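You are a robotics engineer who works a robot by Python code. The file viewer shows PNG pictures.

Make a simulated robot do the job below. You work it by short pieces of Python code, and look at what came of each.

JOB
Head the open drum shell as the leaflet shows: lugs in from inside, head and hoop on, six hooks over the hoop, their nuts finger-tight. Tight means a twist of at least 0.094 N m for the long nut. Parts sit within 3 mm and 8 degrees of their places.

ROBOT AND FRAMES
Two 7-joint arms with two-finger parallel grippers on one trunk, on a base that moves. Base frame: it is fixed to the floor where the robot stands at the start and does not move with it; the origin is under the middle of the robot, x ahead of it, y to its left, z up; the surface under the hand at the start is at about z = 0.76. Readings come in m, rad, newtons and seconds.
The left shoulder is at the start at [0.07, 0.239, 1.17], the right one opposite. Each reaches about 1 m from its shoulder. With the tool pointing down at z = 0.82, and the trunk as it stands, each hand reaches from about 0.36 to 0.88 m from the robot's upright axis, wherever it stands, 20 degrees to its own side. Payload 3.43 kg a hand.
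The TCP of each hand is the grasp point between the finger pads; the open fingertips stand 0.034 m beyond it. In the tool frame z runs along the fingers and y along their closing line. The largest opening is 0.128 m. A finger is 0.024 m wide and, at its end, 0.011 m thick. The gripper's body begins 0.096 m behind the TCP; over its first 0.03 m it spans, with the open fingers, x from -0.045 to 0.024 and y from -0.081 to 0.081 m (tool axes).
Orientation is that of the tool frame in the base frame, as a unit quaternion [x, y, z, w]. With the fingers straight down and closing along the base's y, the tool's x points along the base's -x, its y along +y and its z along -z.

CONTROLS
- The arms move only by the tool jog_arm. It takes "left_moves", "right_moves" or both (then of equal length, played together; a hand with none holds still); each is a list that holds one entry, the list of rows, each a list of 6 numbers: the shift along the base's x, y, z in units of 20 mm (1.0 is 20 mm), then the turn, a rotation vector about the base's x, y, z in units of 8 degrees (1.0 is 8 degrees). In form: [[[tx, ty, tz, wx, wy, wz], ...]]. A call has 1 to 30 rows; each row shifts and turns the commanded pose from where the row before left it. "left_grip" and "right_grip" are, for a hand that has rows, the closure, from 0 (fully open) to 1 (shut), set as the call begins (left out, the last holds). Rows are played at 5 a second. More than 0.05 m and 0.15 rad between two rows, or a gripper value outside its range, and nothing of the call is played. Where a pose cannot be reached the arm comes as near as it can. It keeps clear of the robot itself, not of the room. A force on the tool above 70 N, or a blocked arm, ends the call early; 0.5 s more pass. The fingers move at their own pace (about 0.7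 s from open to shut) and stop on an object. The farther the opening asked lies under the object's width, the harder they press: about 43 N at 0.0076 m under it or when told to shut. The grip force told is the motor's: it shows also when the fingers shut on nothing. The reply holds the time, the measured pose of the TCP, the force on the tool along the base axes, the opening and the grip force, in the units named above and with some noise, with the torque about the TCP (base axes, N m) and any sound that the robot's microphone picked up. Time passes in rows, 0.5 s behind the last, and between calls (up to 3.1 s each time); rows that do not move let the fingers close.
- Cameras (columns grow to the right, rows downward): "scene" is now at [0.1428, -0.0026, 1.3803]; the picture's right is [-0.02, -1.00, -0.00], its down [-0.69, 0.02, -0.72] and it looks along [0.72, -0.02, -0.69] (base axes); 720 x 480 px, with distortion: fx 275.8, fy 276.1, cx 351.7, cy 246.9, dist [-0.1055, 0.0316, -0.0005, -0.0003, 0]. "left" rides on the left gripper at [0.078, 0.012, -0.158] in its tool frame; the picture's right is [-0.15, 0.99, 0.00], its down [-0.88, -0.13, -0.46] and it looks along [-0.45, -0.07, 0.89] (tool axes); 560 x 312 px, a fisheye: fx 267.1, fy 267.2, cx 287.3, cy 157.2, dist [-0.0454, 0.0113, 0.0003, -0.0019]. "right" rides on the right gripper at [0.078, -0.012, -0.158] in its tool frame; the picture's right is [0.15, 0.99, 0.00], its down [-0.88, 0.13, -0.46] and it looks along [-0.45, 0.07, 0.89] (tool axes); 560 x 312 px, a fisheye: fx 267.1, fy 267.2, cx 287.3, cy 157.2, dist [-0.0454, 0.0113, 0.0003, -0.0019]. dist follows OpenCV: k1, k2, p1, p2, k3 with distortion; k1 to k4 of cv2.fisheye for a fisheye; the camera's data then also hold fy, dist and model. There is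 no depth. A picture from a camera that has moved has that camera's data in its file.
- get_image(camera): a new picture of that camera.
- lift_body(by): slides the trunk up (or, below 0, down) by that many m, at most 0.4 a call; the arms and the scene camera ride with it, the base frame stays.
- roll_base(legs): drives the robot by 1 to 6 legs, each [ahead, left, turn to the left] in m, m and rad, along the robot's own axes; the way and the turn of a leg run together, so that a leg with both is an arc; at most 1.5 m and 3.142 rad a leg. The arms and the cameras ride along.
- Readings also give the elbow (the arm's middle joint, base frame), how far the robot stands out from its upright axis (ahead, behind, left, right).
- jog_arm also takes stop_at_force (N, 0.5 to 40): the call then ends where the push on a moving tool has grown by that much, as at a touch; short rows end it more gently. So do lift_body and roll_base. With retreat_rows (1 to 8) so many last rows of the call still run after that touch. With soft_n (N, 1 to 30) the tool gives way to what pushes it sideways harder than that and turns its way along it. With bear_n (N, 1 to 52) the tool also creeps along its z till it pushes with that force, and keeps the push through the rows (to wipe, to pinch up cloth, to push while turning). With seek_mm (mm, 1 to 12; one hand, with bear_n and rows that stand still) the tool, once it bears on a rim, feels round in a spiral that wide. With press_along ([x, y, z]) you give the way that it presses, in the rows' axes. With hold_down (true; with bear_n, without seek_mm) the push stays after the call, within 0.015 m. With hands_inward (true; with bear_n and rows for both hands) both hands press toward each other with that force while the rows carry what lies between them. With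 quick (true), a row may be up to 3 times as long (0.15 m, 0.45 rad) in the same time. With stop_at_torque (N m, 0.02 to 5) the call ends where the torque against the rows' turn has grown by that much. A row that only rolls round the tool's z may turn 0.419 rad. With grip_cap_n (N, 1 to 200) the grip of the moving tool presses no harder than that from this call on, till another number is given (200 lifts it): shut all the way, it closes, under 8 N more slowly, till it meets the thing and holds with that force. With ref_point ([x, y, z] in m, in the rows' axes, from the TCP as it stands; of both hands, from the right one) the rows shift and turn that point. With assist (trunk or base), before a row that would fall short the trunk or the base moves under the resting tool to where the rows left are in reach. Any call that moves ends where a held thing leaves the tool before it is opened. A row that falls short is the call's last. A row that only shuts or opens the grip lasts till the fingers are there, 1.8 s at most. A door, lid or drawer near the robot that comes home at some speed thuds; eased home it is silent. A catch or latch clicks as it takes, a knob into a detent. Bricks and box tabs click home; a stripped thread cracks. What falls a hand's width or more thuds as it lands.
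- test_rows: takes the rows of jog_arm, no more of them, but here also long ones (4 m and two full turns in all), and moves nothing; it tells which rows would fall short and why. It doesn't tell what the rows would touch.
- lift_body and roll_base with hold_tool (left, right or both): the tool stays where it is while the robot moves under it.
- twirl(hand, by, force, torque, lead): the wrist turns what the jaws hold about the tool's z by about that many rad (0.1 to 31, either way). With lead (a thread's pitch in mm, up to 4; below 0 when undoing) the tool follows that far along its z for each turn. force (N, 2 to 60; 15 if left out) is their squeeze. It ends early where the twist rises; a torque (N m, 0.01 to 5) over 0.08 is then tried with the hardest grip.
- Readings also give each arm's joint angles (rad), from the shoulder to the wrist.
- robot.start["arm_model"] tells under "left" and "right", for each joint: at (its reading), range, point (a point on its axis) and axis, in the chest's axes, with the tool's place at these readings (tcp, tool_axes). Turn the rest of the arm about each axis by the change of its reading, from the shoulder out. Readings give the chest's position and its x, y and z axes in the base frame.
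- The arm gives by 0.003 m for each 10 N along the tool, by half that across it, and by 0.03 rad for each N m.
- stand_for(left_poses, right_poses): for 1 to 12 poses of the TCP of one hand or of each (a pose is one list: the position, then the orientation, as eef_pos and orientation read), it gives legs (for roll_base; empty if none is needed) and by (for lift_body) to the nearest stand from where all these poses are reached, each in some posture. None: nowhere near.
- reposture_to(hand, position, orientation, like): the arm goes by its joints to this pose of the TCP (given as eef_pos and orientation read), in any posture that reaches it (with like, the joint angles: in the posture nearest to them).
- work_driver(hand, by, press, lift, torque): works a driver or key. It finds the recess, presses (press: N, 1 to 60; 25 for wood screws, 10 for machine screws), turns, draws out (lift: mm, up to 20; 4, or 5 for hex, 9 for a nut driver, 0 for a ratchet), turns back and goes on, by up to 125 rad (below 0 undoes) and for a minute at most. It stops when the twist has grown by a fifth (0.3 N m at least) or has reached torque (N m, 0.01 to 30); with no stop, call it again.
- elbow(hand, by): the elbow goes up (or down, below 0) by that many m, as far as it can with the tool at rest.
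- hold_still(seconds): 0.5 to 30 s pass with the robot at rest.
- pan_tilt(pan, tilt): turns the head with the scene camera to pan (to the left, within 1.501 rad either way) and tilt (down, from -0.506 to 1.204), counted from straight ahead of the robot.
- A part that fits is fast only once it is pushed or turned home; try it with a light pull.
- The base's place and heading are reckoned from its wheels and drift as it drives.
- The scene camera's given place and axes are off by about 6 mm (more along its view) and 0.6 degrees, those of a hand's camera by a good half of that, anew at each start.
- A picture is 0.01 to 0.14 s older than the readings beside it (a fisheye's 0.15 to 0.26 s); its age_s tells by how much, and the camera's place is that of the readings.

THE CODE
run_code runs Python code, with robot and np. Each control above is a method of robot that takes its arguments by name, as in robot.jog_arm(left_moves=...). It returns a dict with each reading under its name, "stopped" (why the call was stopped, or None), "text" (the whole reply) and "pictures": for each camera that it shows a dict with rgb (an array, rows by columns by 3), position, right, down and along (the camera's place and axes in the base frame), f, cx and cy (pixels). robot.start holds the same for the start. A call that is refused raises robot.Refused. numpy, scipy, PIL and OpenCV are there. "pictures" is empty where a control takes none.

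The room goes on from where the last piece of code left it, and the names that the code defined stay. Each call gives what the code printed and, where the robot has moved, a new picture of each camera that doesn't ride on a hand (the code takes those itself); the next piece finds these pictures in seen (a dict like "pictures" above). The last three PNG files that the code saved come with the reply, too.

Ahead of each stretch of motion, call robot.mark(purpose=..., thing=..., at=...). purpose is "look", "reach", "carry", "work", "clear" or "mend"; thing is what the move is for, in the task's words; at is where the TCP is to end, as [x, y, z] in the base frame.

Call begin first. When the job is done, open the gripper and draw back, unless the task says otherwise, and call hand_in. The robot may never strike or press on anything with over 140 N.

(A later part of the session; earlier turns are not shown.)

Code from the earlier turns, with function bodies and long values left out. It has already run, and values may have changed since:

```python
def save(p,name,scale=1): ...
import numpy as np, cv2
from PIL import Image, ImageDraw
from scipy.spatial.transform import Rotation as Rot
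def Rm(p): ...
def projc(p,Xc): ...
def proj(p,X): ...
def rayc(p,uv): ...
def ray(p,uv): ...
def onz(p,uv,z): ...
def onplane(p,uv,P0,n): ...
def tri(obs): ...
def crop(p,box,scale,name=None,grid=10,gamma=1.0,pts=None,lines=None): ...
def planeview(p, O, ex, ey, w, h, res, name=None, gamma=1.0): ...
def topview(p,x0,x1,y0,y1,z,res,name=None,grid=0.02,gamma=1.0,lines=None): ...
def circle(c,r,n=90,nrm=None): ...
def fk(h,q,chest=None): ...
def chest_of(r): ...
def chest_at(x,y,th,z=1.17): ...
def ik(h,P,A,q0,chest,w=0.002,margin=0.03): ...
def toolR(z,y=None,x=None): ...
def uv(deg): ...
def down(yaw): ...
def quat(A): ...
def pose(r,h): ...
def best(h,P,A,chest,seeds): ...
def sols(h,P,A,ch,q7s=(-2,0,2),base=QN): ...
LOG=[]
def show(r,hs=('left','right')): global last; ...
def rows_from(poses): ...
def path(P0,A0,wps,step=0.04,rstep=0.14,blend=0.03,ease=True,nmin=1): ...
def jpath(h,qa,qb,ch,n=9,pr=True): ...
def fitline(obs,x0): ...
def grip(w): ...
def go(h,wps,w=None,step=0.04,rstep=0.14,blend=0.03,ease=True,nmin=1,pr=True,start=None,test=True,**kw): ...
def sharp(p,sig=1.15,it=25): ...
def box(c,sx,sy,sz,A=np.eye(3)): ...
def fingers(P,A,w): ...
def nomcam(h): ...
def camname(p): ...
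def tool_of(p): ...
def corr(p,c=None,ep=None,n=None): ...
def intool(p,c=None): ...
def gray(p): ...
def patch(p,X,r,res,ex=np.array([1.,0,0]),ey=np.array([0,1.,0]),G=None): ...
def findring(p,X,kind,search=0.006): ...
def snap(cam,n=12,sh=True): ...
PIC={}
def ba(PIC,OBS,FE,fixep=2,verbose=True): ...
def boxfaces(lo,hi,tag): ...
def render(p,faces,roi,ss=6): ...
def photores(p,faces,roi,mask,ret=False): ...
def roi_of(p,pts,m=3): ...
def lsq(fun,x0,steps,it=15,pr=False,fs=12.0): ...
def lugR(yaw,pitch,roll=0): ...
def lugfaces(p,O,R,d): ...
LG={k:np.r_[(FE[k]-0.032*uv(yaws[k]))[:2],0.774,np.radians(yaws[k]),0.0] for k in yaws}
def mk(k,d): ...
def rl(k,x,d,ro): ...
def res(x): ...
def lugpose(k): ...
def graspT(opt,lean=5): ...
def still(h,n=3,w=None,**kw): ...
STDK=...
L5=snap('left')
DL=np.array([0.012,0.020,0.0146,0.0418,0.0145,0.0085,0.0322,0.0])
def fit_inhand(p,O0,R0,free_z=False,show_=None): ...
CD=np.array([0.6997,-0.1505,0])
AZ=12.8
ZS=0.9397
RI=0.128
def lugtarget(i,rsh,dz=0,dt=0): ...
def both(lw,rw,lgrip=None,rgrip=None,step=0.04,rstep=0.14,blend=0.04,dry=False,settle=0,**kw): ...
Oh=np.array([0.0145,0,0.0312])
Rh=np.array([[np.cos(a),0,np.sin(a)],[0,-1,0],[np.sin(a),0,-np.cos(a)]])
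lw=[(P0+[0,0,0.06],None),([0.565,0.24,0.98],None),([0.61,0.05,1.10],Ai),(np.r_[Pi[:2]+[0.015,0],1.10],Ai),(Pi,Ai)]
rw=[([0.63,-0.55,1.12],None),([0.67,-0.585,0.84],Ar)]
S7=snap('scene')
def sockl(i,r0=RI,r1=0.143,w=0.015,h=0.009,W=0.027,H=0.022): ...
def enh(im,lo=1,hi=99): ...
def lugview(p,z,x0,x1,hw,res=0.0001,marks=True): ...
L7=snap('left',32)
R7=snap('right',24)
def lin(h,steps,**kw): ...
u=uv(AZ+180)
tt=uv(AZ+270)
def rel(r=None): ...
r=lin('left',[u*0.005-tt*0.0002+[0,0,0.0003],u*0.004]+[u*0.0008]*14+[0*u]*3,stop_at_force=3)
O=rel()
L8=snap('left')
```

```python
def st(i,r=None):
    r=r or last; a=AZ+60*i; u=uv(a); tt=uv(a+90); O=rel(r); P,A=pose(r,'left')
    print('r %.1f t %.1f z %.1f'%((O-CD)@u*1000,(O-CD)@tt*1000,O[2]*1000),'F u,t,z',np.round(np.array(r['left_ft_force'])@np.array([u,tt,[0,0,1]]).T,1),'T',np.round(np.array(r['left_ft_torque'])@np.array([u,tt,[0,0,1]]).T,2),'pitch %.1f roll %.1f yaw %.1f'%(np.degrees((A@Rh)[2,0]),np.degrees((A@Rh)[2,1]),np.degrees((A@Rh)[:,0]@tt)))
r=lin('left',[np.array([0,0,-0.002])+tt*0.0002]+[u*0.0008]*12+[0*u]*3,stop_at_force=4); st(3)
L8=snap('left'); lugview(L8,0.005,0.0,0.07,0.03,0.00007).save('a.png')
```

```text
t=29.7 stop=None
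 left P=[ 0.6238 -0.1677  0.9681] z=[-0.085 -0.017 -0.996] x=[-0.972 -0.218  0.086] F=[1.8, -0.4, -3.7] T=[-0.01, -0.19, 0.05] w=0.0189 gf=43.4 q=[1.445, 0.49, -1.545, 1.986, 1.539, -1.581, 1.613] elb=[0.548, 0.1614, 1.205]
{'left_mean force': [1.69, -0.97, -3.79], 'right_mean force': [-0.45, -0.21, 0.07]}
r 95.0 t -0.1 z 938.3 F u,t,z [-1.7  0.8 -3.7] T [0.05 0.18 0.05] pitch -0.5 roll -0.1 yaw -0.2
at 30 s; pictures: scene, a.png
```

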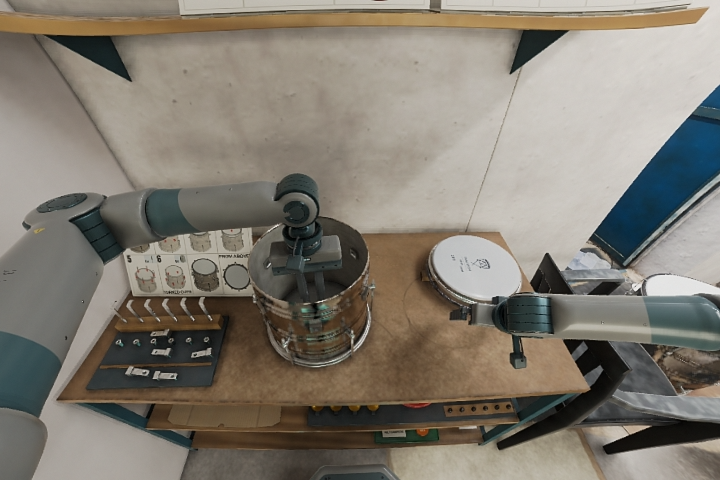

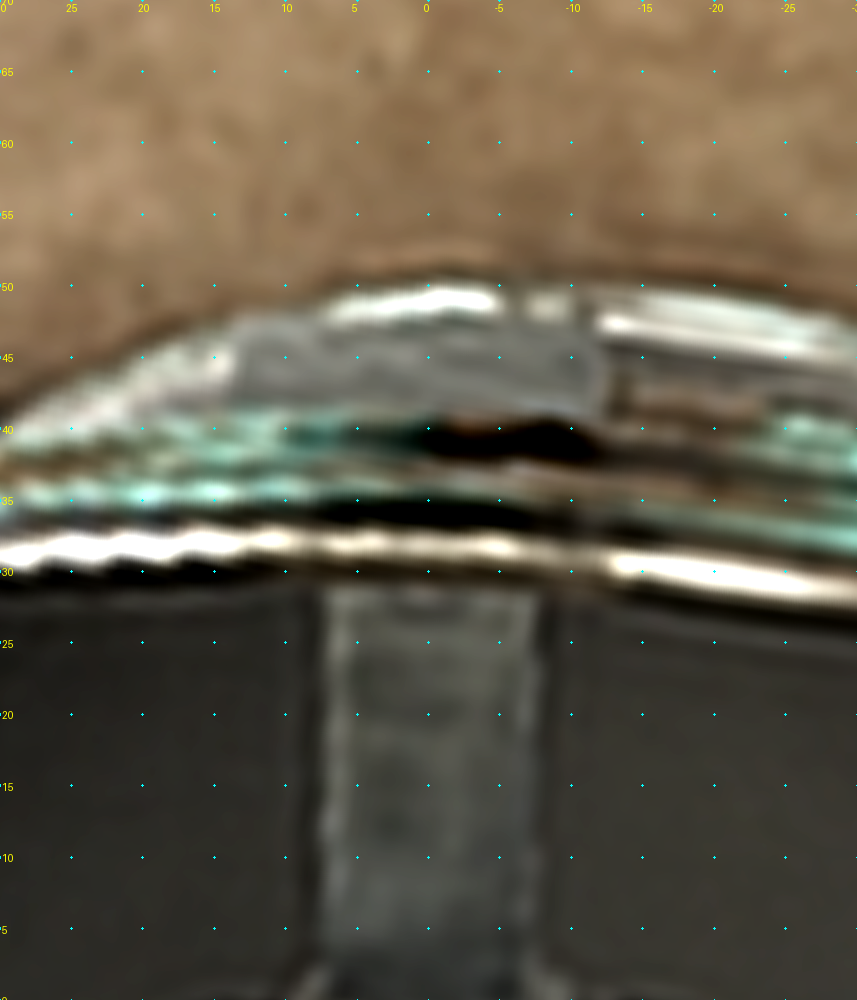

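```python
STDK|={'left_mean force','right_mean force'}
r=lin('left',[np.array([0,0,-0.0013])+tt*0.0002+u*0.001]+[u*0.003]*8+[u*0.0015,u*0.001]+[u*0.0006]*8+[0*u]*3,stop_at_force=5); st(3)
print(r['text'].split('\n')[-3:])
L9=snap('left'); lugview(L9,0.005,-0.02,0.06,0.03,0.00008).save('a.png')
```

```text
t=34.3 stop=None
 left P=[ 0.5923 -0.1749  0.9676] z=[-0.091 -0.016 -0.996] x=[-0.971 -0.22   0.092] F=[2.9, 0.2, -1.2] T=[-0.01, -0.09, 0.05] w=0.0189 gf=43.2 q=[1.435, 0.492, -1.546, 2.077, 1.532, -1.585, 1.703] elb=[0.546, 0.1637, 1.2001]
r 127.4 t -0.1 z 937.9 F u,t,z [-2.9  0.4 -1.2] T [0.03 0.09 0.05] pitch -0.1 roll -0.2 yaw -0.1
['chest axes: [[0.9948, 0.102, -0.004], [-0.102, 0.9948, 0.0011], [0.004, -0.0007, 1.0]]', 'head pan, tilt: [-0.021, 0.761]', 'stops so far: 1, the hardest at 75 N']
at 34 s; pictures: scene, a.png
```

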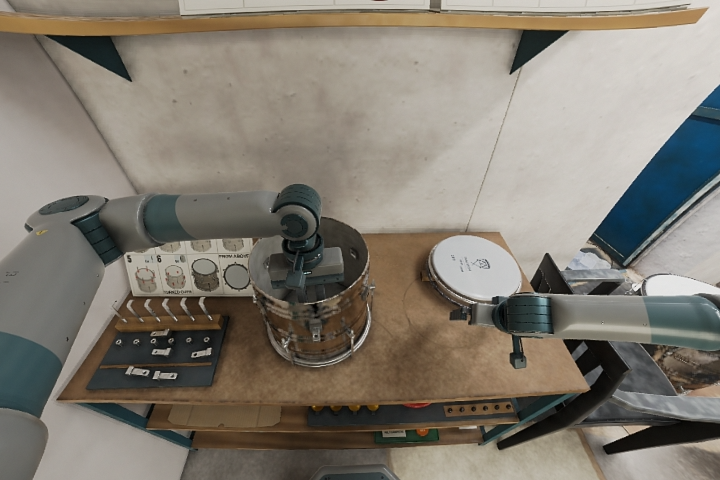

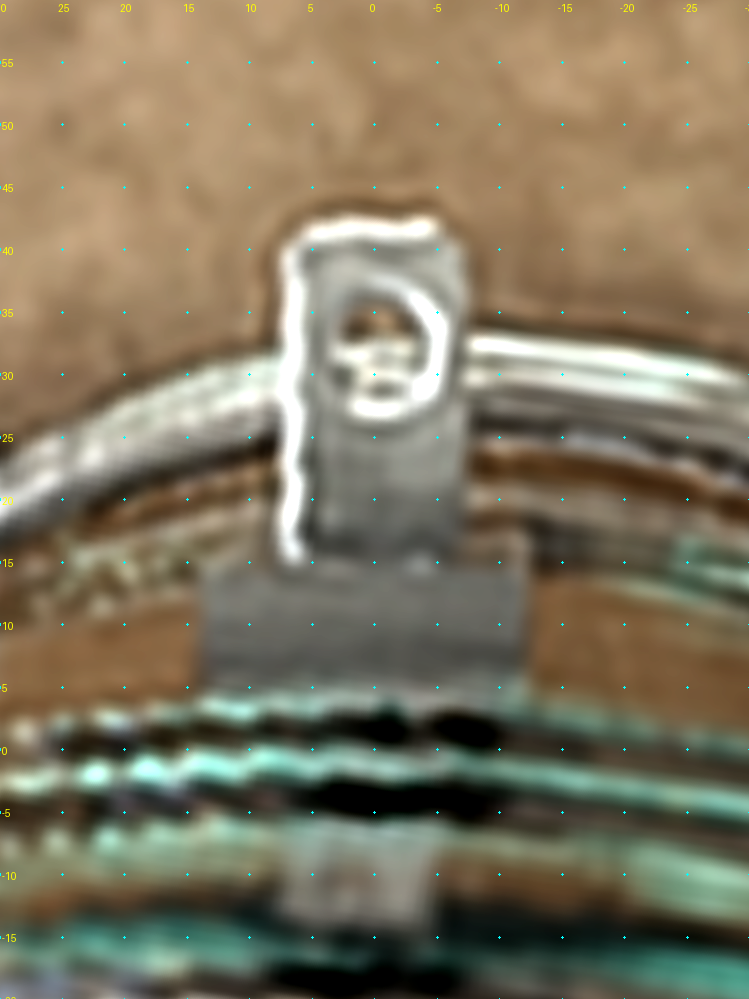

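```python
r=lin('left',[u*0.0004,u*0.0004]+[0*u]*3); st(3); print(r['text'].split('\n')[-2:])
L9=snap('left'); lugview(L9,0.005,-0.02,0.06,0.03,0.00008).save('a.png')
```

```text
t=35.4 stop=None
 left P=[ 0.5922 -0.1749  0.9676] z=[-0.087 -0.016 -0.996] x=[-0.972 -0.218  0.088] F=[3.3, 0.4, -0.4] T=[-0.03, -0.15, 0.06] w=0.0189 gf=42.6 q=[1.436, 0.49, -1.546, 2.079, 1.532, -1.585, 1.705] elb=[0.546, 0.1637, 1.2001]
r 127.4 t -0.2 z 937.8 F u,t,z [-3.3  0.3 -0.4] T [0.06 0.14 0.06] pitch -0.3 roll -0.2 yaw -0.2
['head pan, tilt: [-0.021, 0.761]', 'stops so far: 1, the hardest at 75 N']
at 35 s; pictures: scene, a.png
```

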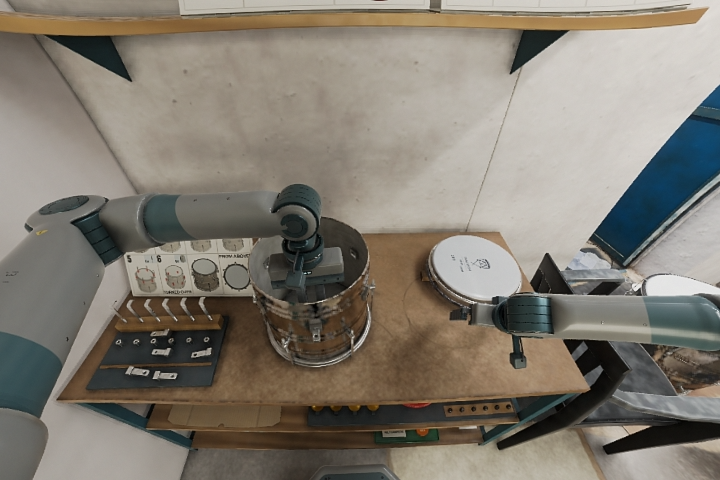

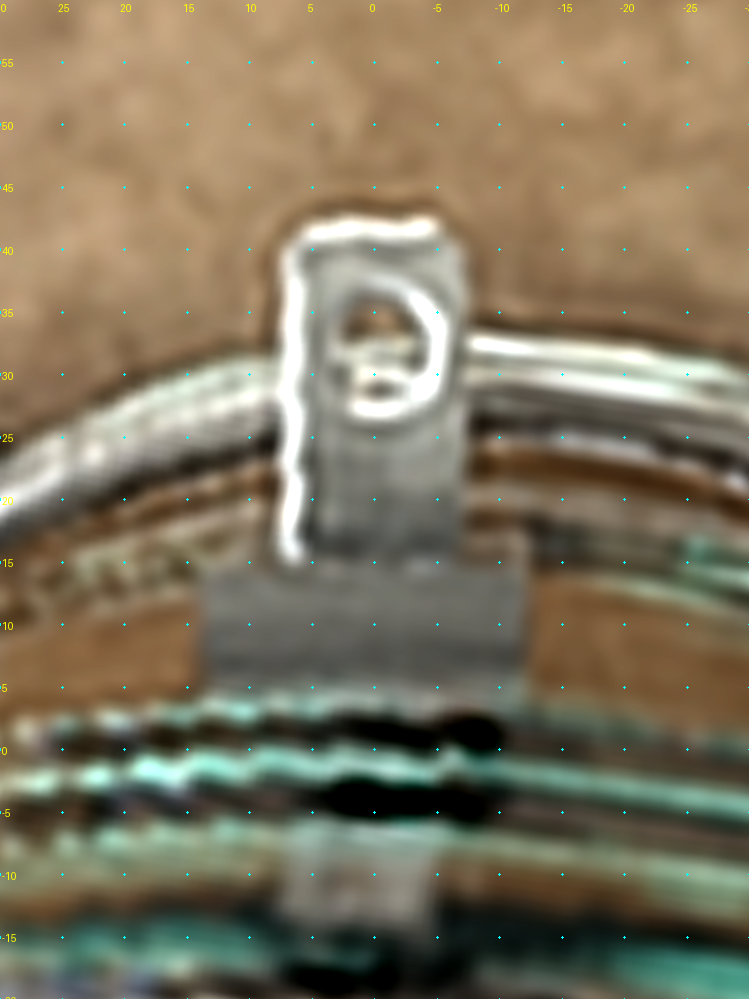

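```python
def shift(p,q,b):
    x0,y0,x1,y1=b; a=p['rgb0'][y0:y1,x0:x1].mean(2).astype(np.float32); c=q['rgb0'][y0:y1,x0:x1].mean(2).astype(np.float32)
    W=np.eye(2,3,dtype=np.float32)
    try: cc,W=cv2.findTransformECC(a,c,W,cv2.MOTION_TRANSLATION,(3,100,1e-5),None,3)
    except Exception: return None
    return np.round(W[:,2],2),round(cc,3)
S9=snap('scene'); R9=snap('right')
print('scene drum',shift(S7,S9,(270,352,350,372)),'static',shift(S7,S9,(380,395,470,420)),shift(S7,S9,(140,335,230,392)))
print('right drum',shift(R7,R9,(490,140,545,200)),shift(R7,R9,(508,270,530,298)),'static',shift(R7,R9,(215,100,330,150)))
```

```text
scene drum (array([-0.12,  0.13], dtype=float32), 0.98) static (array([0.02, 0.11], dtype=float32), 0.996) (array([-0.14,  0.1 ], dtype=float32), 0.992)
right drum (array([-0.6 , -0.78], dtype=float32), 0.993) (array([-0.43, -0.62], dtype=float32), 0.9) static (array([-1.06, -1.07], dtype=float32), 0.981)
at 35 s; pictures: none, as the robot has not moved
```

```python
for nm,p,r in(('L7',L7,LOG[7]),('L8',L8,LOG[9]),('L9',L9,LOG[11])):
    P,A=tool_of(p); Pr,Ar=pose(r,'left'); print(nm,r['clock'],P,np.round(A.T@(Pr-P)*1000,1),np.round(Rot.from_matrix(Ar@A.T).as_rotvec()*1000,1))
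print(np.array([r['right_eef_pos'] for r in LOG[7:]])); print(tool_of(R7)[0],tool_of(R9)[0])
L5['ep']=2; L7['ep']=2; PIC['L5']=L5; PIC['L7']=L7
a=topview(PIC['L4'],0.53,0.66,0.10,0.40,0.795,0.0002,grid=0.01,gamma=0.7); b=topview(PIC['L0'],0.53,0.66,0.10,0.40,0.795,0.0002,grid=0.01,gamma=0.7)
def stack(ims,name,h=False):
    if h: im=Image.new('RGB',(sum(i.width for i in ims),max(i.height for i in ims)))
    else: im=Image.new('RGB',(max(i.width for i in ims),sum(i.height for i in ims)))
    o=0
    for i in ims: im.paste(i,(o,0) if h else (0,o)); o+=i.width if h else i.height
    im.save(name)
stack([a,b],'a.png')
a=topview(PIC['L1'],0.53,0.66,0.10,0.40,0.795,0.0002,grid=0.01,gamma=0.7); b=topview(PIC['R0'],0.53,0.66,0.10,0.40,0.795,0.0002,grid=0.01,gamma=0.7)
stack([a,b],'b.png')
```

```text
L7 23.8 [ 0.6455 -0.1618  0.9718] [-0.  -0.4  2. ] [3.5 2.  0.2]
L8 29.7 [ 0.6234 -0.1678  0.9695] [-0.5  0.   1.4] [-0.1 -0.5 -1.2]
L9 35.4 [ 0.5923 -0.1744  0.9685] [ 0.1 -0.5  0.9] [0.1 1.4 0.2]
[[ 0.6696 -0.5858  0.8388]
 [ 0.6695 -0.5859  0.8389]
 [ 0.6698 -0.5859  0.8388]
 [ 0.6698 -0.5858  0.8387]
 [ 0.6698 -0.5858  0.8387]]
[ 0.6683 -0.586   0.8408] [ 0.6685 -0.5861  0.8407]
at 35 s; pictures: a.png, b.png
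```

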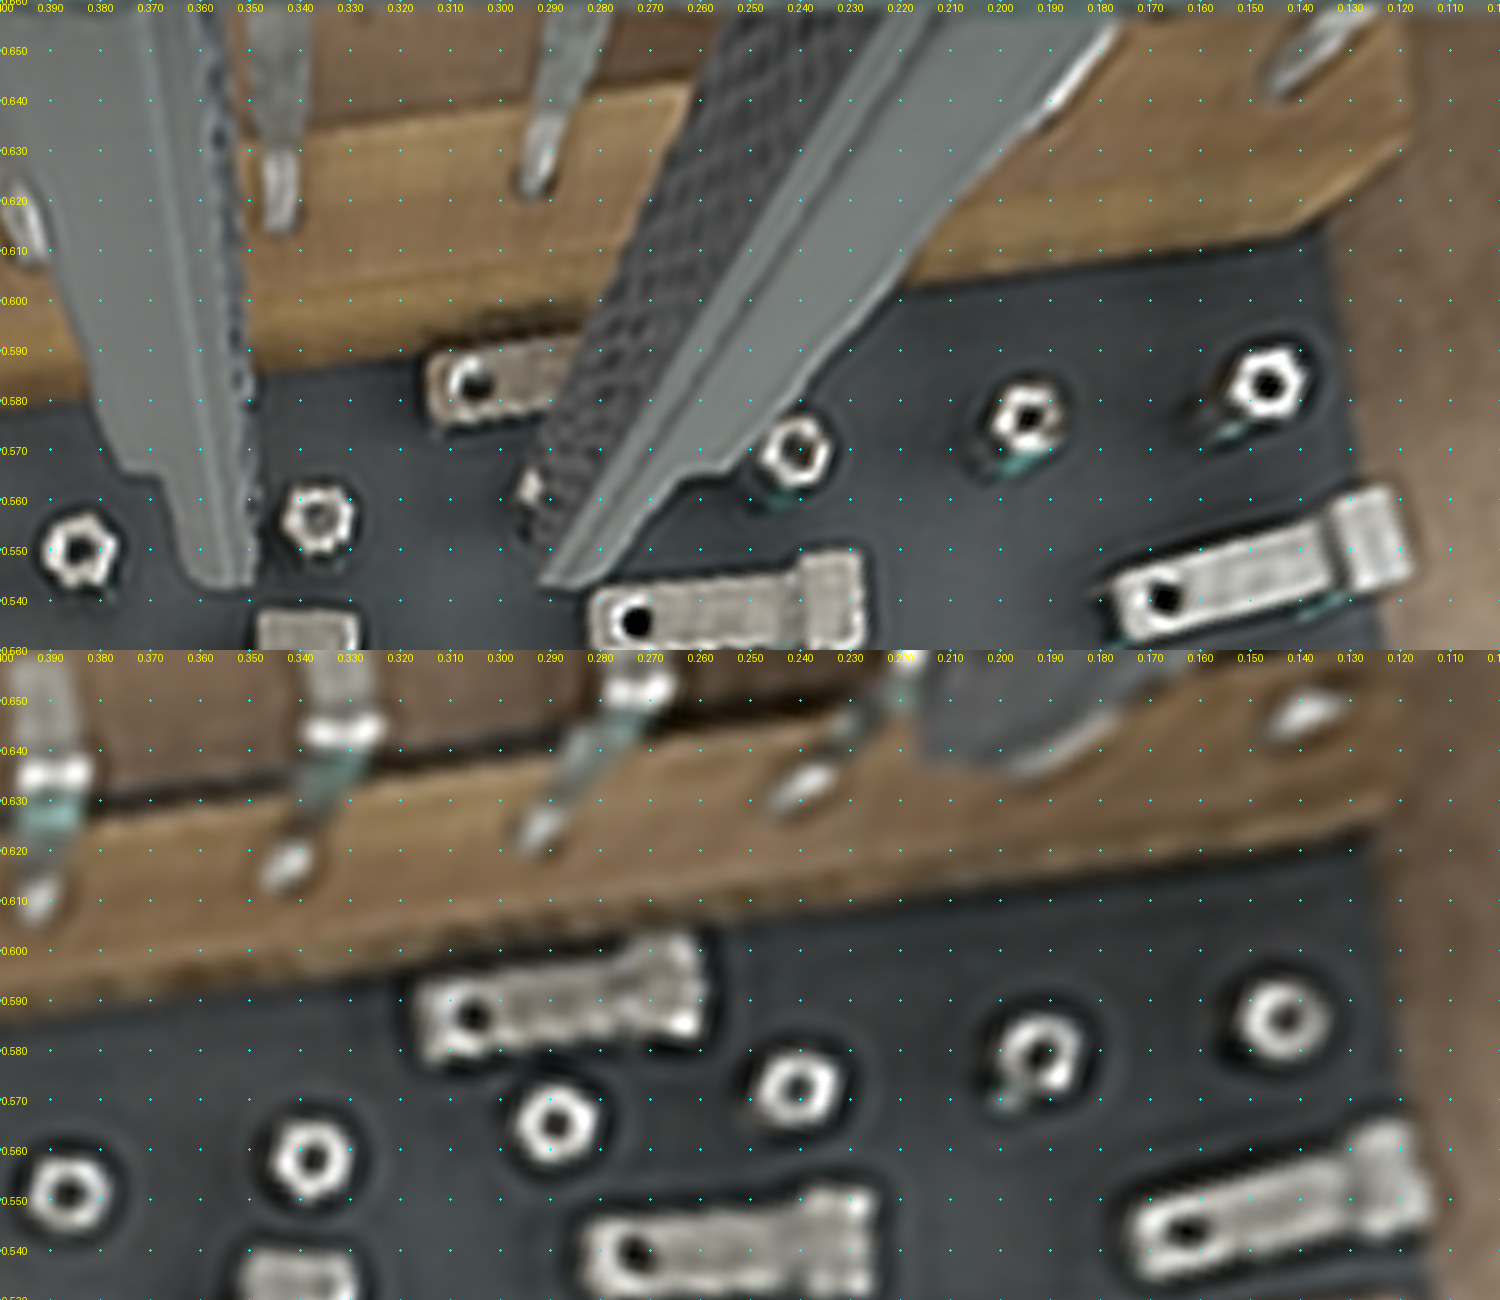

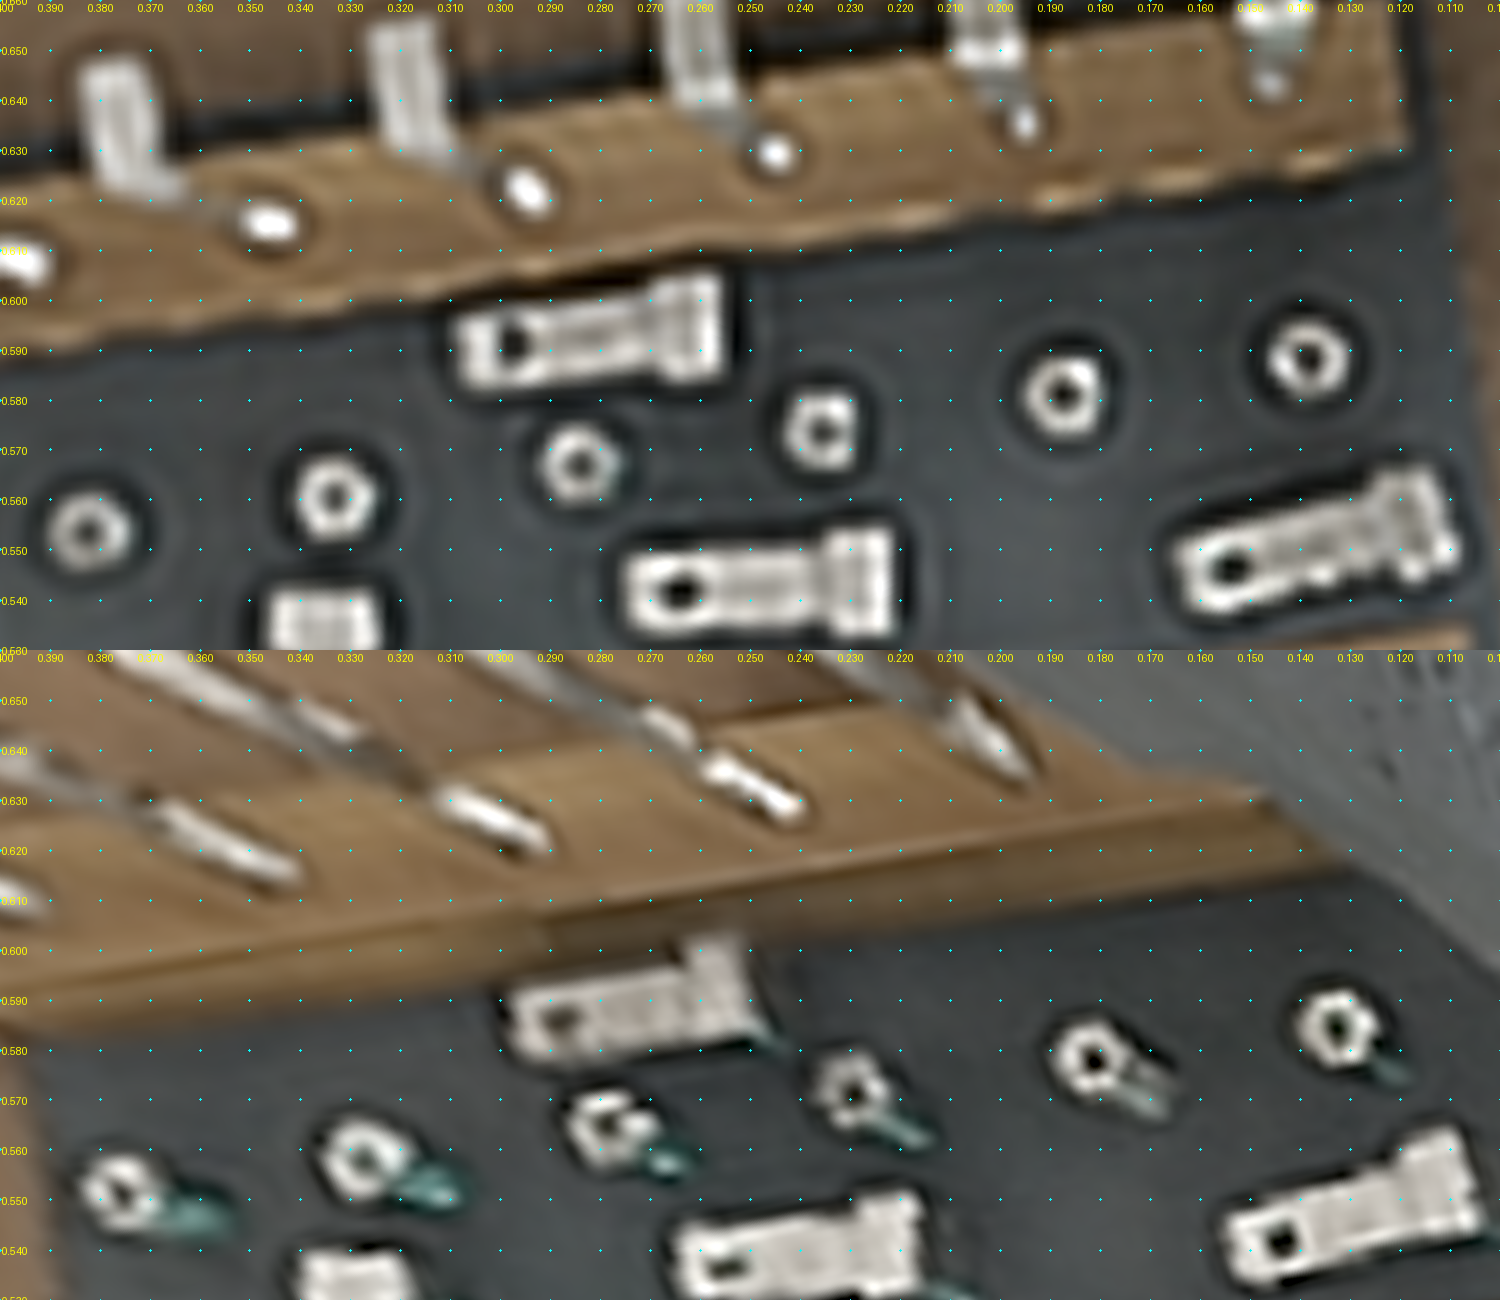

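```python
def pose(r,h):
    A=Rot.from_quat(r[h+'_orientation']).as_matrix(); return np.array(r[h+'_eef_pos'])-0.0015*A[:,2],A
def fused(p):
    P1,A1=pose(last,p['cam']); P2,A2=tool_of(p); return (P1+P2)/2,Rot.from_matrix([A1,A2]).mean().as_matrix()
def rebase(p):
    """picture placed at the fused tool pose"""
    P,A=fused(p); c,R=nomcam(p['cam']); q=dict(p); q.pop('raw',None); R=R@A.T; q.update(position=P+A@c,right=R[0],down=R[1],along=R[2]); return corr(q)
ZS=0.9388; RI=0.1268; PITCH=np.radians(4.3)
for k in 'ABCDE': LG[k][2]=0.778; LG[k][4]=PITCH
def lugpick(k,opt,dz=0,dy=0):
    x=LG[k]; a=np.degrees(x[3]); A=down(a+(180 if opt==1 else 0))
    return np.r_[(x[:3]-0.0148*uv(a)+dy*uv(a+90))[:2],0.8077+dz],A
def exit_wps(i,opt):
    P0,A0=pose(last,'left'); u=uv(AZ+60*i)
    return [(P0-0.010*u+[0,0,0.002],None),(P0-0.03*u+[0,0,0.05],None),(np.r_[(P0-0.045*u)[:2],1.095],None)]
def refine_lug(k,p,pic='a.png'):
    x0=LG[k].copy(); f=lambda x:lugfaces(p,np.r_[x[:2],x0[2]],lugR(x[2],x0[4]),DL)
    x=x0[[0,1,3]]
    for it in range(2):
        ro=roi_of(p,np.vstack([g[1] for g in f(x)]),3); x,rms=lsq(lambda x:photores(p,f(x),*ro),x,[3e-4,3e-4,0.008])
    print(k,'moved',np.round((x[:2]-x0[:2])*1000,1),'yaw %.1f'%np.degrees(x[2]-x0[3]),'rms %.1f'%rms)
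    LG[k][[0,1,3]]=x
    crop(p,(190,30,370,200),6,pic,gamma=0.8,lines=[np.r_[g[1],g[1][:1]] for g in f(x) if g[0] in('s+z','h+z','eye')])
Pg,Ag=lugpick('B',1,dz=0.002)
robot.mark(purpose='clear',thing='first lug',at=(pose(last,'left')[0]+[0.04,0.01,0.12]).tolist())
r=still('left',1,w=0.030)
robot.mark(purpose='reach',thing='second lug',at=Pg.tolist())
r=go('left',exit_wps(3,1)+[([0.57,0.06,1.08],down(35)),(Pg+[0.01,-0.03,0.10],Ag),(Pg+[0,0,0.035],Ag)],blend=0.02)
L=rebase(snap('left')); refine_lug('B',L)
```

```text
t=36.2 stop=None
 left P=[ 0.5896 -0.1756  0.9696] z=[-0.088 -0.018 -0.996] x=[-0.971 -0.22   0.09 ] F=[-1.3, -1.2, 0.4] T=[0.0, -0.01, 0.01] w=0.0300 gf=0.1 q=[1.436, 0.49, -1.546, 2.08, 1.534, -1.587, 1.707] elb=[0.544, 0.1602, 1.1989]
t=40.8 stop=None
 left P=[0.4857 0.3136 0.8447] z=[-0.003 -0.    -1.   ] x=[ 0.023 -1.    -0.   ] F=[-0.5, -0.1, 0.2] T=[0.02, -0.02, 0.02] w=0.0300 gf=0.0 q=[1.14, 1.506, -1.602, 1.89, 1.388, -1.145, 1.916] elb=[0.185, 0.378, 1.2245]
B moved [0.  0.9] yaw -0.0 rms 17.7
at 41 s; pictures: scene, a.png
```

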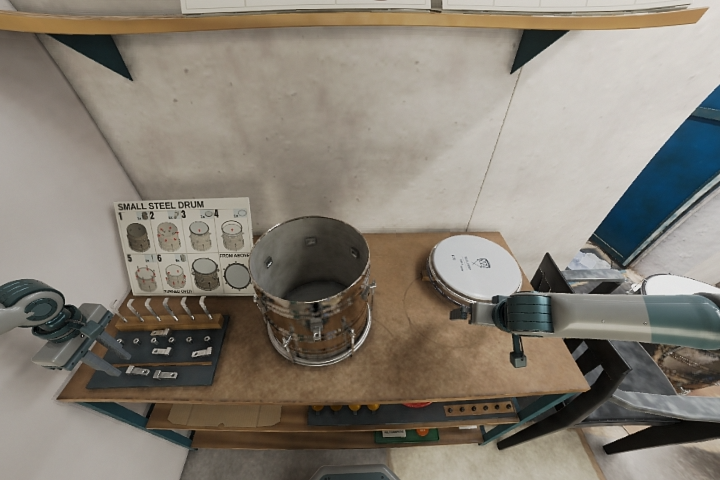

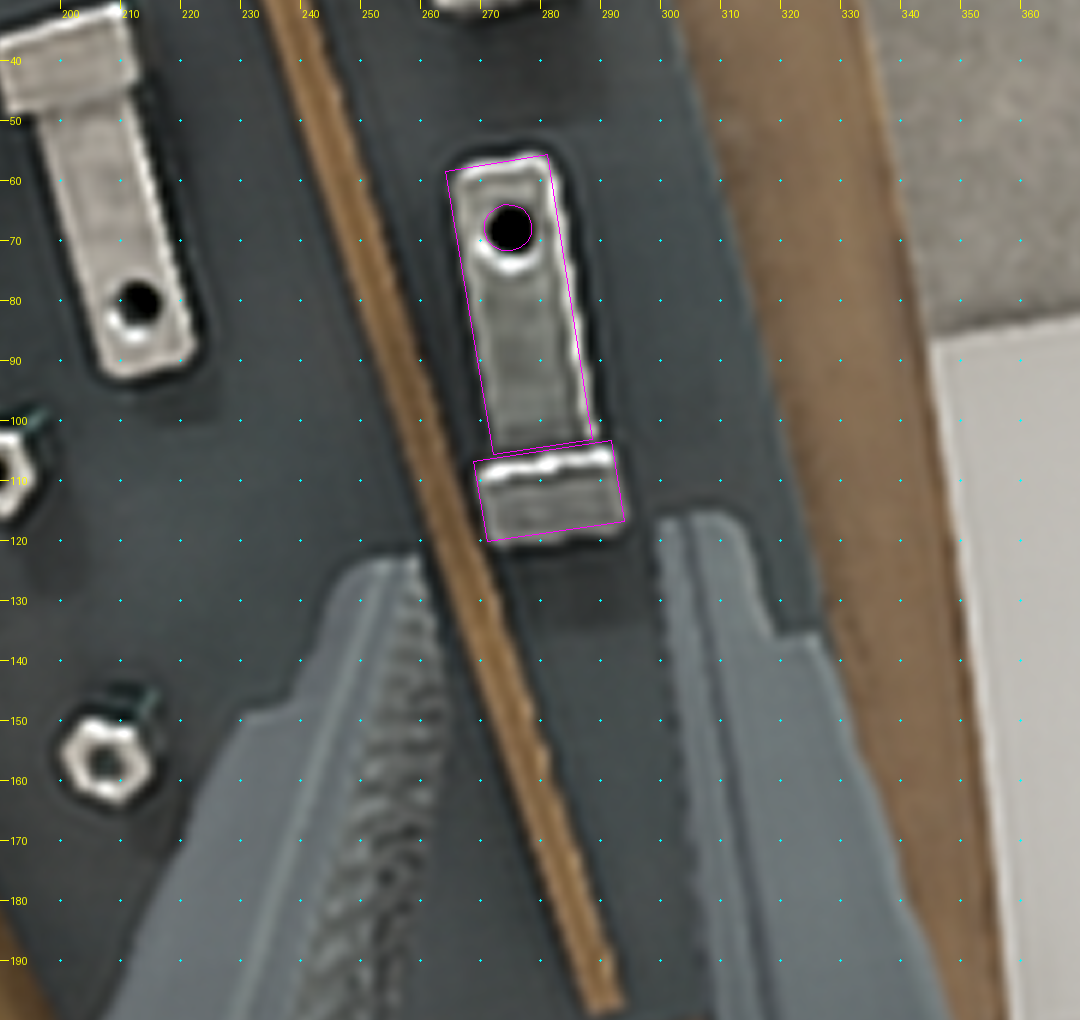

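```python
def grab_lug(k,opt,dz=0,dy=0,p=None):
    global Oh,Rh
    Pg,Ag=lugpick(k,opt,dz,dy)
    go('left',[(Pg,Ag)],step=0.02,start=fused(p) if p else None)
    r=still('left',1,w=0.0)
    Lg=snap('left'); P,A=fused(Lg); x=LG[k]
    Oh=A.T@(x[:3]-P); Rw=A.T@lugR(x[3],x[4]); ax=Rw[:,0].copy(); ax[1]=0; ax/=np.linalg.norm(ax); y=np.array([0,np.sign(Rw[1,1]),0]); Rh=np.array([ax,y,np.cross(ax,y)]).T
    print('Oh',Oh*1000,'axis',ax); Oh[1]=0
    q=intool(Lg); u_,sc,Y=findring_t(q); print('eye corr',np.round(Y*1000,2),sc); Oh=Oh+Rh[:,0]*Y[0]
    crop(q,(230,50,330,200),7,'a.png',gamma=0.8,lines=[np.r_[f[1],f[1][:1]] for f in lugfaces(q,Oh,Rh,DL) if f[0] in('s+z','h+z','eye','ck')])
    return Lg
def findring_t(q):
    # find the eye in the held lug's frame
    R=Rm(q)@Rh; p=dict(q); p.update(position=Rh.T@(q['position']-Oh),right=R[0],down=R[1],along=R[2])
    X=np.array([0.0322,0,0.0025]); u_,sc,Y=findring(p,X,'hole',0.004); return u_,sc,Y-X
Lg=grab_lug('B',1,dz=0.0025,p=L)
```

```text
t=41.9 stop=None
 left P=[0.4826 0.3142 0.8108] z=[ 0.006  0.    -1.   ] x=[ 0.024 -1.     0.   ] F=[-0.6, 1.7, 4.5] T=[0.04, -0.09, -0.01] w=0.0300 gf=0.0 q=[1.089, 1.475, -1.648, 1.85, 1.349, -1.047, 1.929] elb=[0.1978, 0.377, 1.2204]
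t=42.4 stop=None
 left P=[0.4829 0.3138 0.8108] z=[ 0.007  0.002 -1.   ] x=[ 0.025 -1.    -0.001] F=[-0.3, 1.3, 5.4] T=[0.02, -0.08, 0.0] w=0.0188 gf=42.9 q=[1.089, 1.475, -1.648, 1.852, 1.344, -1.044, 1.932] elb=[0.1978, 0.377, 1.2204]
Oh [15.9373 -1.4974 32.4488] axis [0.9973 0.     0.0728]
eye corr [-0.2  0.2  0. ] 0.8815217018127441
at 42 s; pictures: scene, a.png
```

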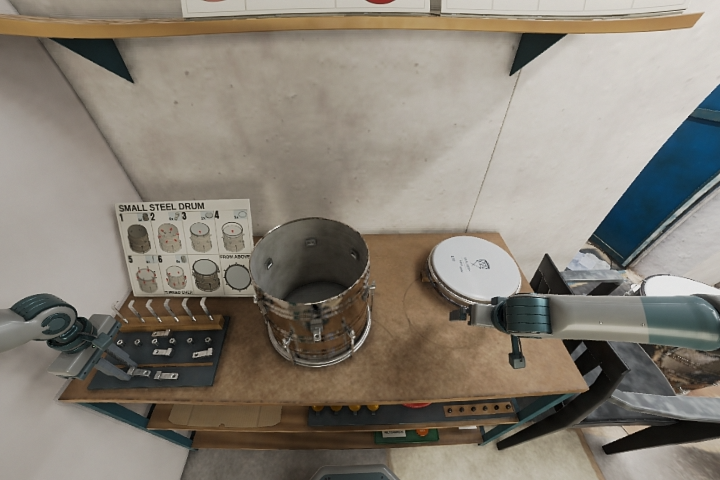

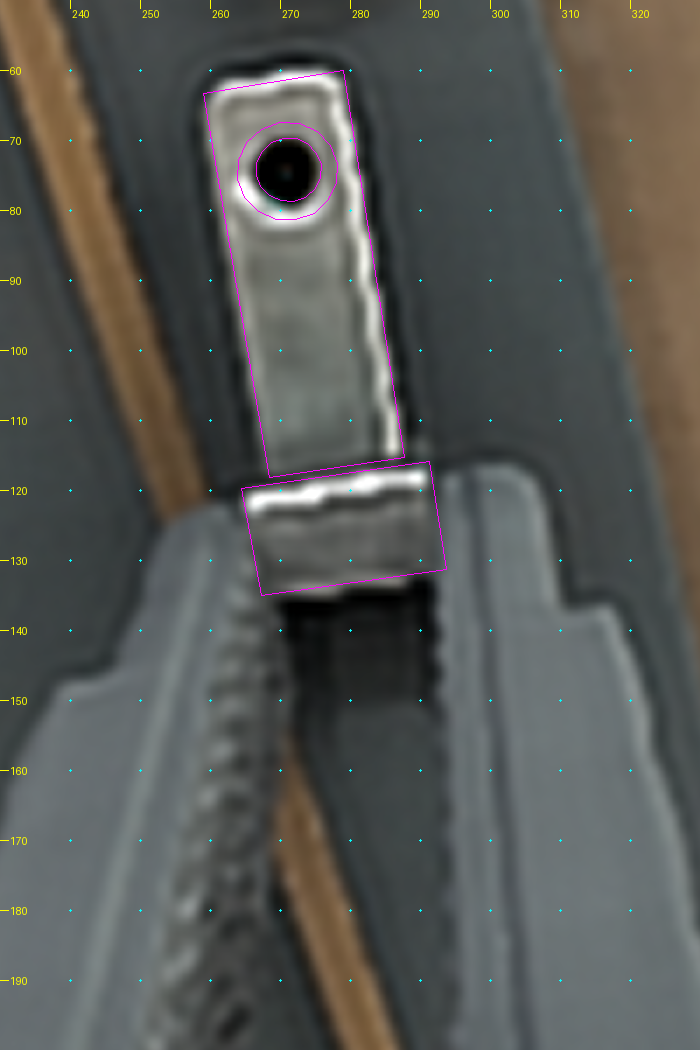

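```python
def carry_lug(i,mid):
    Pi,Ai=lugtarget(i,0.076); P0,A0=pose(last,'left'); u=uv(AZ+60*i)
    robot.mark(purpose='carry',thing='lug to its socket',at=lugtarget(i,RI)[0].tolist())
    r=go('left',[(P0+[0,0,0.06],None),(np.r_[P0[:2]*0.7+0.3*np.array([0.6,0.05]),0.99],None),([0.61,0.04,1.095],mid),(np.r_[(Pi-0.015*u)[:2],1.095],Ai),(Pi-0.005*u+[0,0,0.03],Ai),(Pi,Ai)],blend=0.025)
    p=snap('left',24); P,A=fused(p); O=P+A@Oh; print('fused r %.1f t %.1f z %.1f'%((O-CD)@u*1000,(O-CD)@uv(AZ+60*i+90)*1000,O[2]*1000)); st(i)
    print('eye',findring_t(intool(p))[1:])
    lugview(p,0.010,0.02,0.075,0.03,0.00007).save('a.png'); return p
Lc=carry_lug(4,down(78))
```

```text
t=47.4 stop=None
 left P=[ 0.6837 -0.2085  0.9687] z=[-0.028 -0.063 -0.998] x=[-0.293 -0.954  0.068] F=[-0.9, -0.8, -0.7] T=[0.04, -0.03, -0.01] w=0.0188 gf=42.9 q=[1.403, 0.387, -1.473, 1.796, 1.468, -1.583, 2.569] elb=[0.5638, 0.1241, 1.1869]
fused r 77.9 t 2.1 z 937.4
r 78.1 t 1.7 z 937.4 F u,t,z [ 1.  -0.6 -0.7] T [ 0.02  0.05 -0.01] pitch -0.3 roll -0.5 yaw 0.1
eye (0.9235570430755615, array([-0.0004,  0.0002,  0.    ]))
at 47 s; pictures: scene, a.png
```

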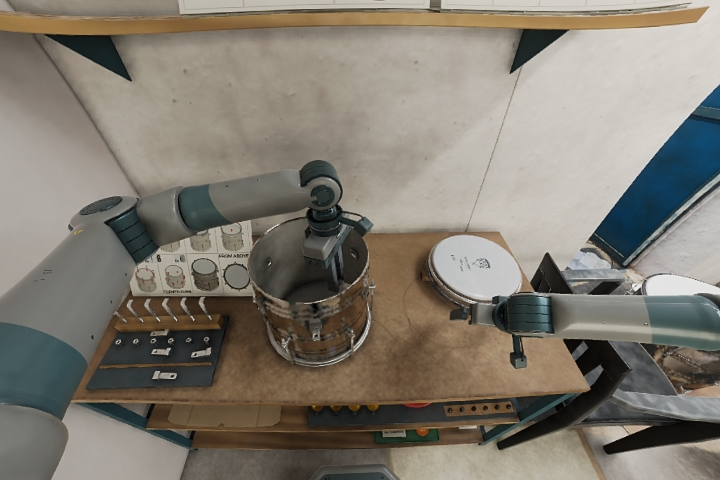

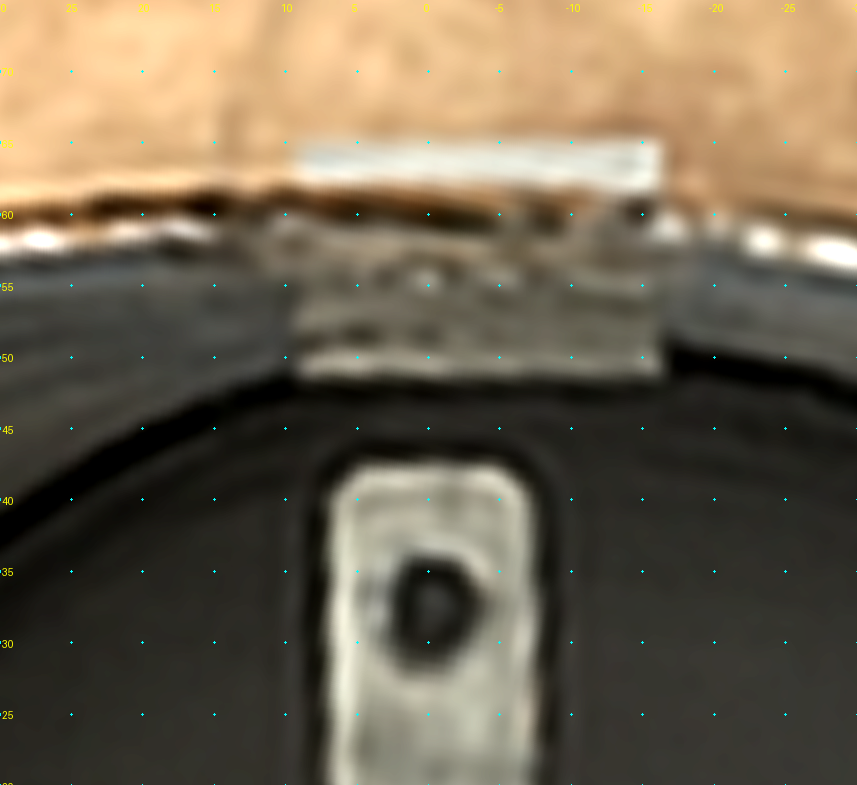

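```python
def sockoff(p,xs=(0.050,0.053),z=0.010):
    q=intool(p); res=0.0001; ys=np.arange(-0.025,0.025,res); prof=0
    for x in np.linspace(*xs,7):
        uu=proj(q,Oh+np.array([Rh@[x,y,z] for y in ys])).astype(np.float32)
        prof=prof+cv2.remap(p['rgb0'].astype(np.float32),uu[None,:,0],uu[None,:,1],cv2.INTER_CUBIC)[0]/7
    g=np.linalg.norm(np.gradient(cv2.GaussianBlur(prof,(1,0),sigmaX=0.1,sigmaY=4),axis=0),axis=1); n=int(0.026/res)
    s=np.sqrt(g[:-n]*g[n:]); j=s.argmax(); return ys[j]+0.013
p=snap('left',24); print(tool_of(p)[0],tool_of(Lc)[0]); print(sockoff(Lc),sockoff(p),sockoff(p,(0.0625,0.0645)),sockoff(Lc,(0.0625,0.0645)))
lugview(p,0.010,0.02,0.075,0.03,0.00007).save('a.png')
```

```text
[ 0.6846 -0.2084  0.9687] [ 0.6846 -0.2084  0.9687]
-0.0035000000000000534 -0.0035000000000000534 -0.003400000000000054 -0.003400000000000054
at 47 s; pictures: a.png
```

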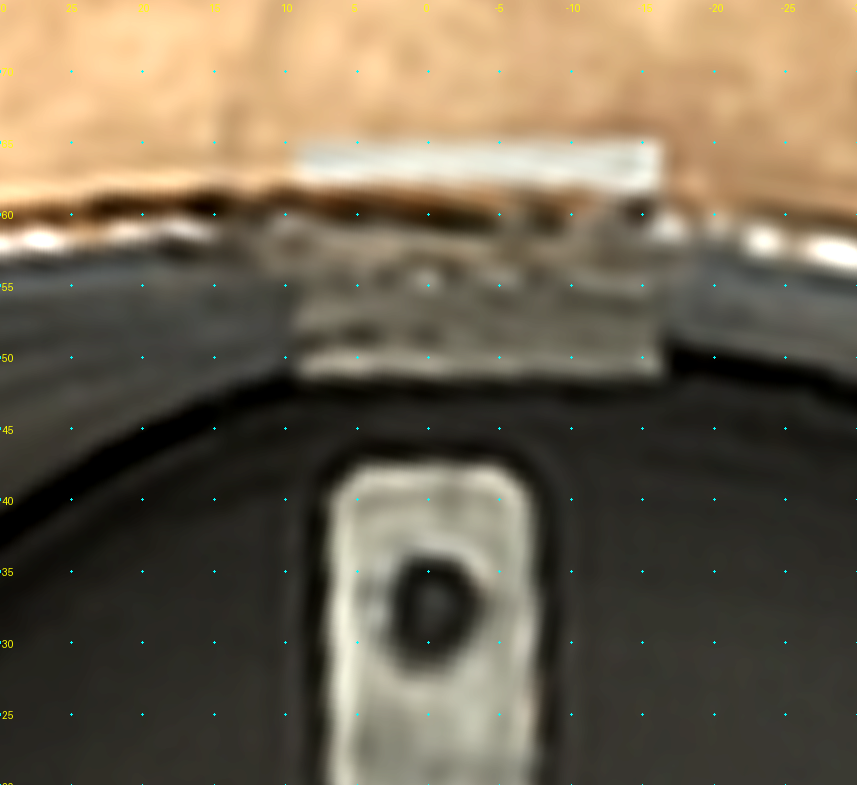

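```python
def enter(i,p,dt,dz=None):
    u=uv(AZ+60*i); tt=uv(AZ+60*i+90); P,A=fused(p); O=P+A@Oh; r0=(O-CD)@u
    dz=ZS-O[2] if dz is None else dz
    robot.mark(purpose='work',thing='push the lug through its socket',at=lugtarget(i,RI)[0].tolist())
    r=lin('left',[tt*dt+[0,0,dz]+u*0.001,u*max(0.0825-r0-0.001,0)]+[u*0.001]*6+[u*0.002]*3+[0*u]*2,stop_at_force=4); st(i); return r
def home(i,k=(0.0003,0.0004),stop=5):
    u=uv(AZ+60*i); tt=uv(AZ+60*i+90); F=np.array(last.get('left_mean force',last['left_ft_force']))+[0,0,0.5]
    d=tt*np.clip((F@tt)*k[0],-0.0015,0.0015)+np.array([0,0,np.clip(F[2]*k[1],-0.002,0.002)])
    rem=RI-(rel()-CD)@u; n=int(np.ceil((rem-0.003)/0.004))
    r=lin('left',[d+u*0.0005]+[u*(rem-0.003)/n]*n+[u*0.0008]*5+[0*u]*2,stop_at_force=stop); st(i)
    p=snap('left'); lugview(p,0.010,-0.02,0.06,0.03,0.0001).save('a.png'); return p
r=enter(4,p,-0.0035)
```

```text
t=49.6 stop=stopped in row 9 (left hand): the force on the tool changed by as much as was asked; the commanded pose now lies on the row's line, as far along as the tool got
 left P=[ 0.6779 -0.2136  0.9695] z=[-0.029 -0.071 -0.997] x=[-0.293 -0.953  0.077] F=[-0.5, 0.9, -0.2] T=[0.07, 0.0, 0.0] w=0.0188 gf=42.9 q=[1.4, 0.384, -1.47, 1.815, 1.468, -1.583, 2.588] elb=[0.5651, 0.1209, 1.188]
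{'stopped in row 9 (left hand)': "the force on the tool changed by as much as was asked; the commanded pose now lies on the row's line, as far along as the tool got"}
r 84.9 t -2.3 z 938.4 F u,t,z [-0.7 -0.7 -0.2] T [-0.02  0.07  0.  ] pitch 0.2 roll -0.4 yaw 0.1
at 50 s; pictures: scene
```

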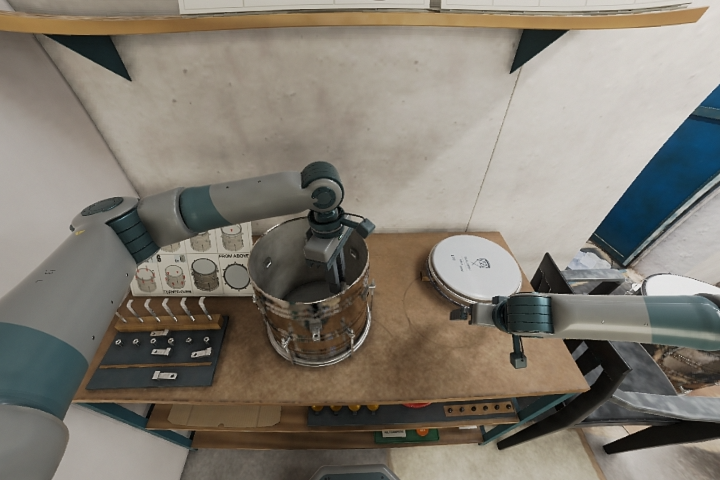

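```python
p=snap('left',24); print(sockoff(p,(0.043,0.046)),findring_t(intool(p))[1:]); P,A=fused(p); print(P+A@Oh)
lugview(p,0.010,0.0,0.065,0.03,0.00007).save('a.png')
Rr=snap('right',16); crop(Rr,(470,130,560,312),7,'b.png')
print(last['text'])
```

```text
0.0010999999999999188 (0.835824191570282, array([-0.0008,  0.0004,  0.    ]))
[ 0.6722 -0.2304  0.9379]
clock: 49.6
left_eef_pos: [0.6779, -0.2137, 0.968]
left_orientation: [-0.594, 0.804, -0.02, -0.033]
left_ft_force: [-0.5, 0.9, -0.2]
left_ft_torque: [0.07, 0.0, 0.0]
left_gripper_width: 0.0188
left_gripper_force: 42.9
left_joint angles: [1.4, 0.384, -1.47, 1.815, 1.468, -1.583, 2.588]
left_elbow: [0.5651, 0.1209, 1.188]
right_eef_pos: [0.6698, -0.5858, 0.8392]
right_orientation: [0.05, 0.964, -0.012, 0.26]
right_ft_force: [0.1, 0.9, 0.8]
right_ft_torque: [-0.02, -0.05, -0.01]
right_gripper_width: 0.1281
right_gripper_force: 0.1
right_joint angles: [1.162, 1.127, -1.778, 2.286, -2.656, 1.258, -1.503]
right_elbow: [0.4513, -0.8766, 1.1632]
left joints allow a turn about the tool's z of: [5.585, -0.349]
trunk travel left (down, up): [-0.732, 0.208]
robot x, y, heading: [0.131, -0.2937, 0.1]
stands out: [0.628, 0.299, 0.433, 0.687]
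chest position: [0.1351, -0.2959, 1.2521]
chest axes: [[0.9948, 0.1018, -0.0039], [-0.1018, 0.9948, 0.0011], [0.004, -0.0007, 1.0]]
head pan, tilt: [-0.021, 0.761]
stops so far: 1, the hardest at 75 N
stopped in row 9 (left hand): the force on the tool changed by as much as was asked; the commanded pose now lies on the row's line, as far along as the tool got
at 50 s; pictures: a.png, b.png
```

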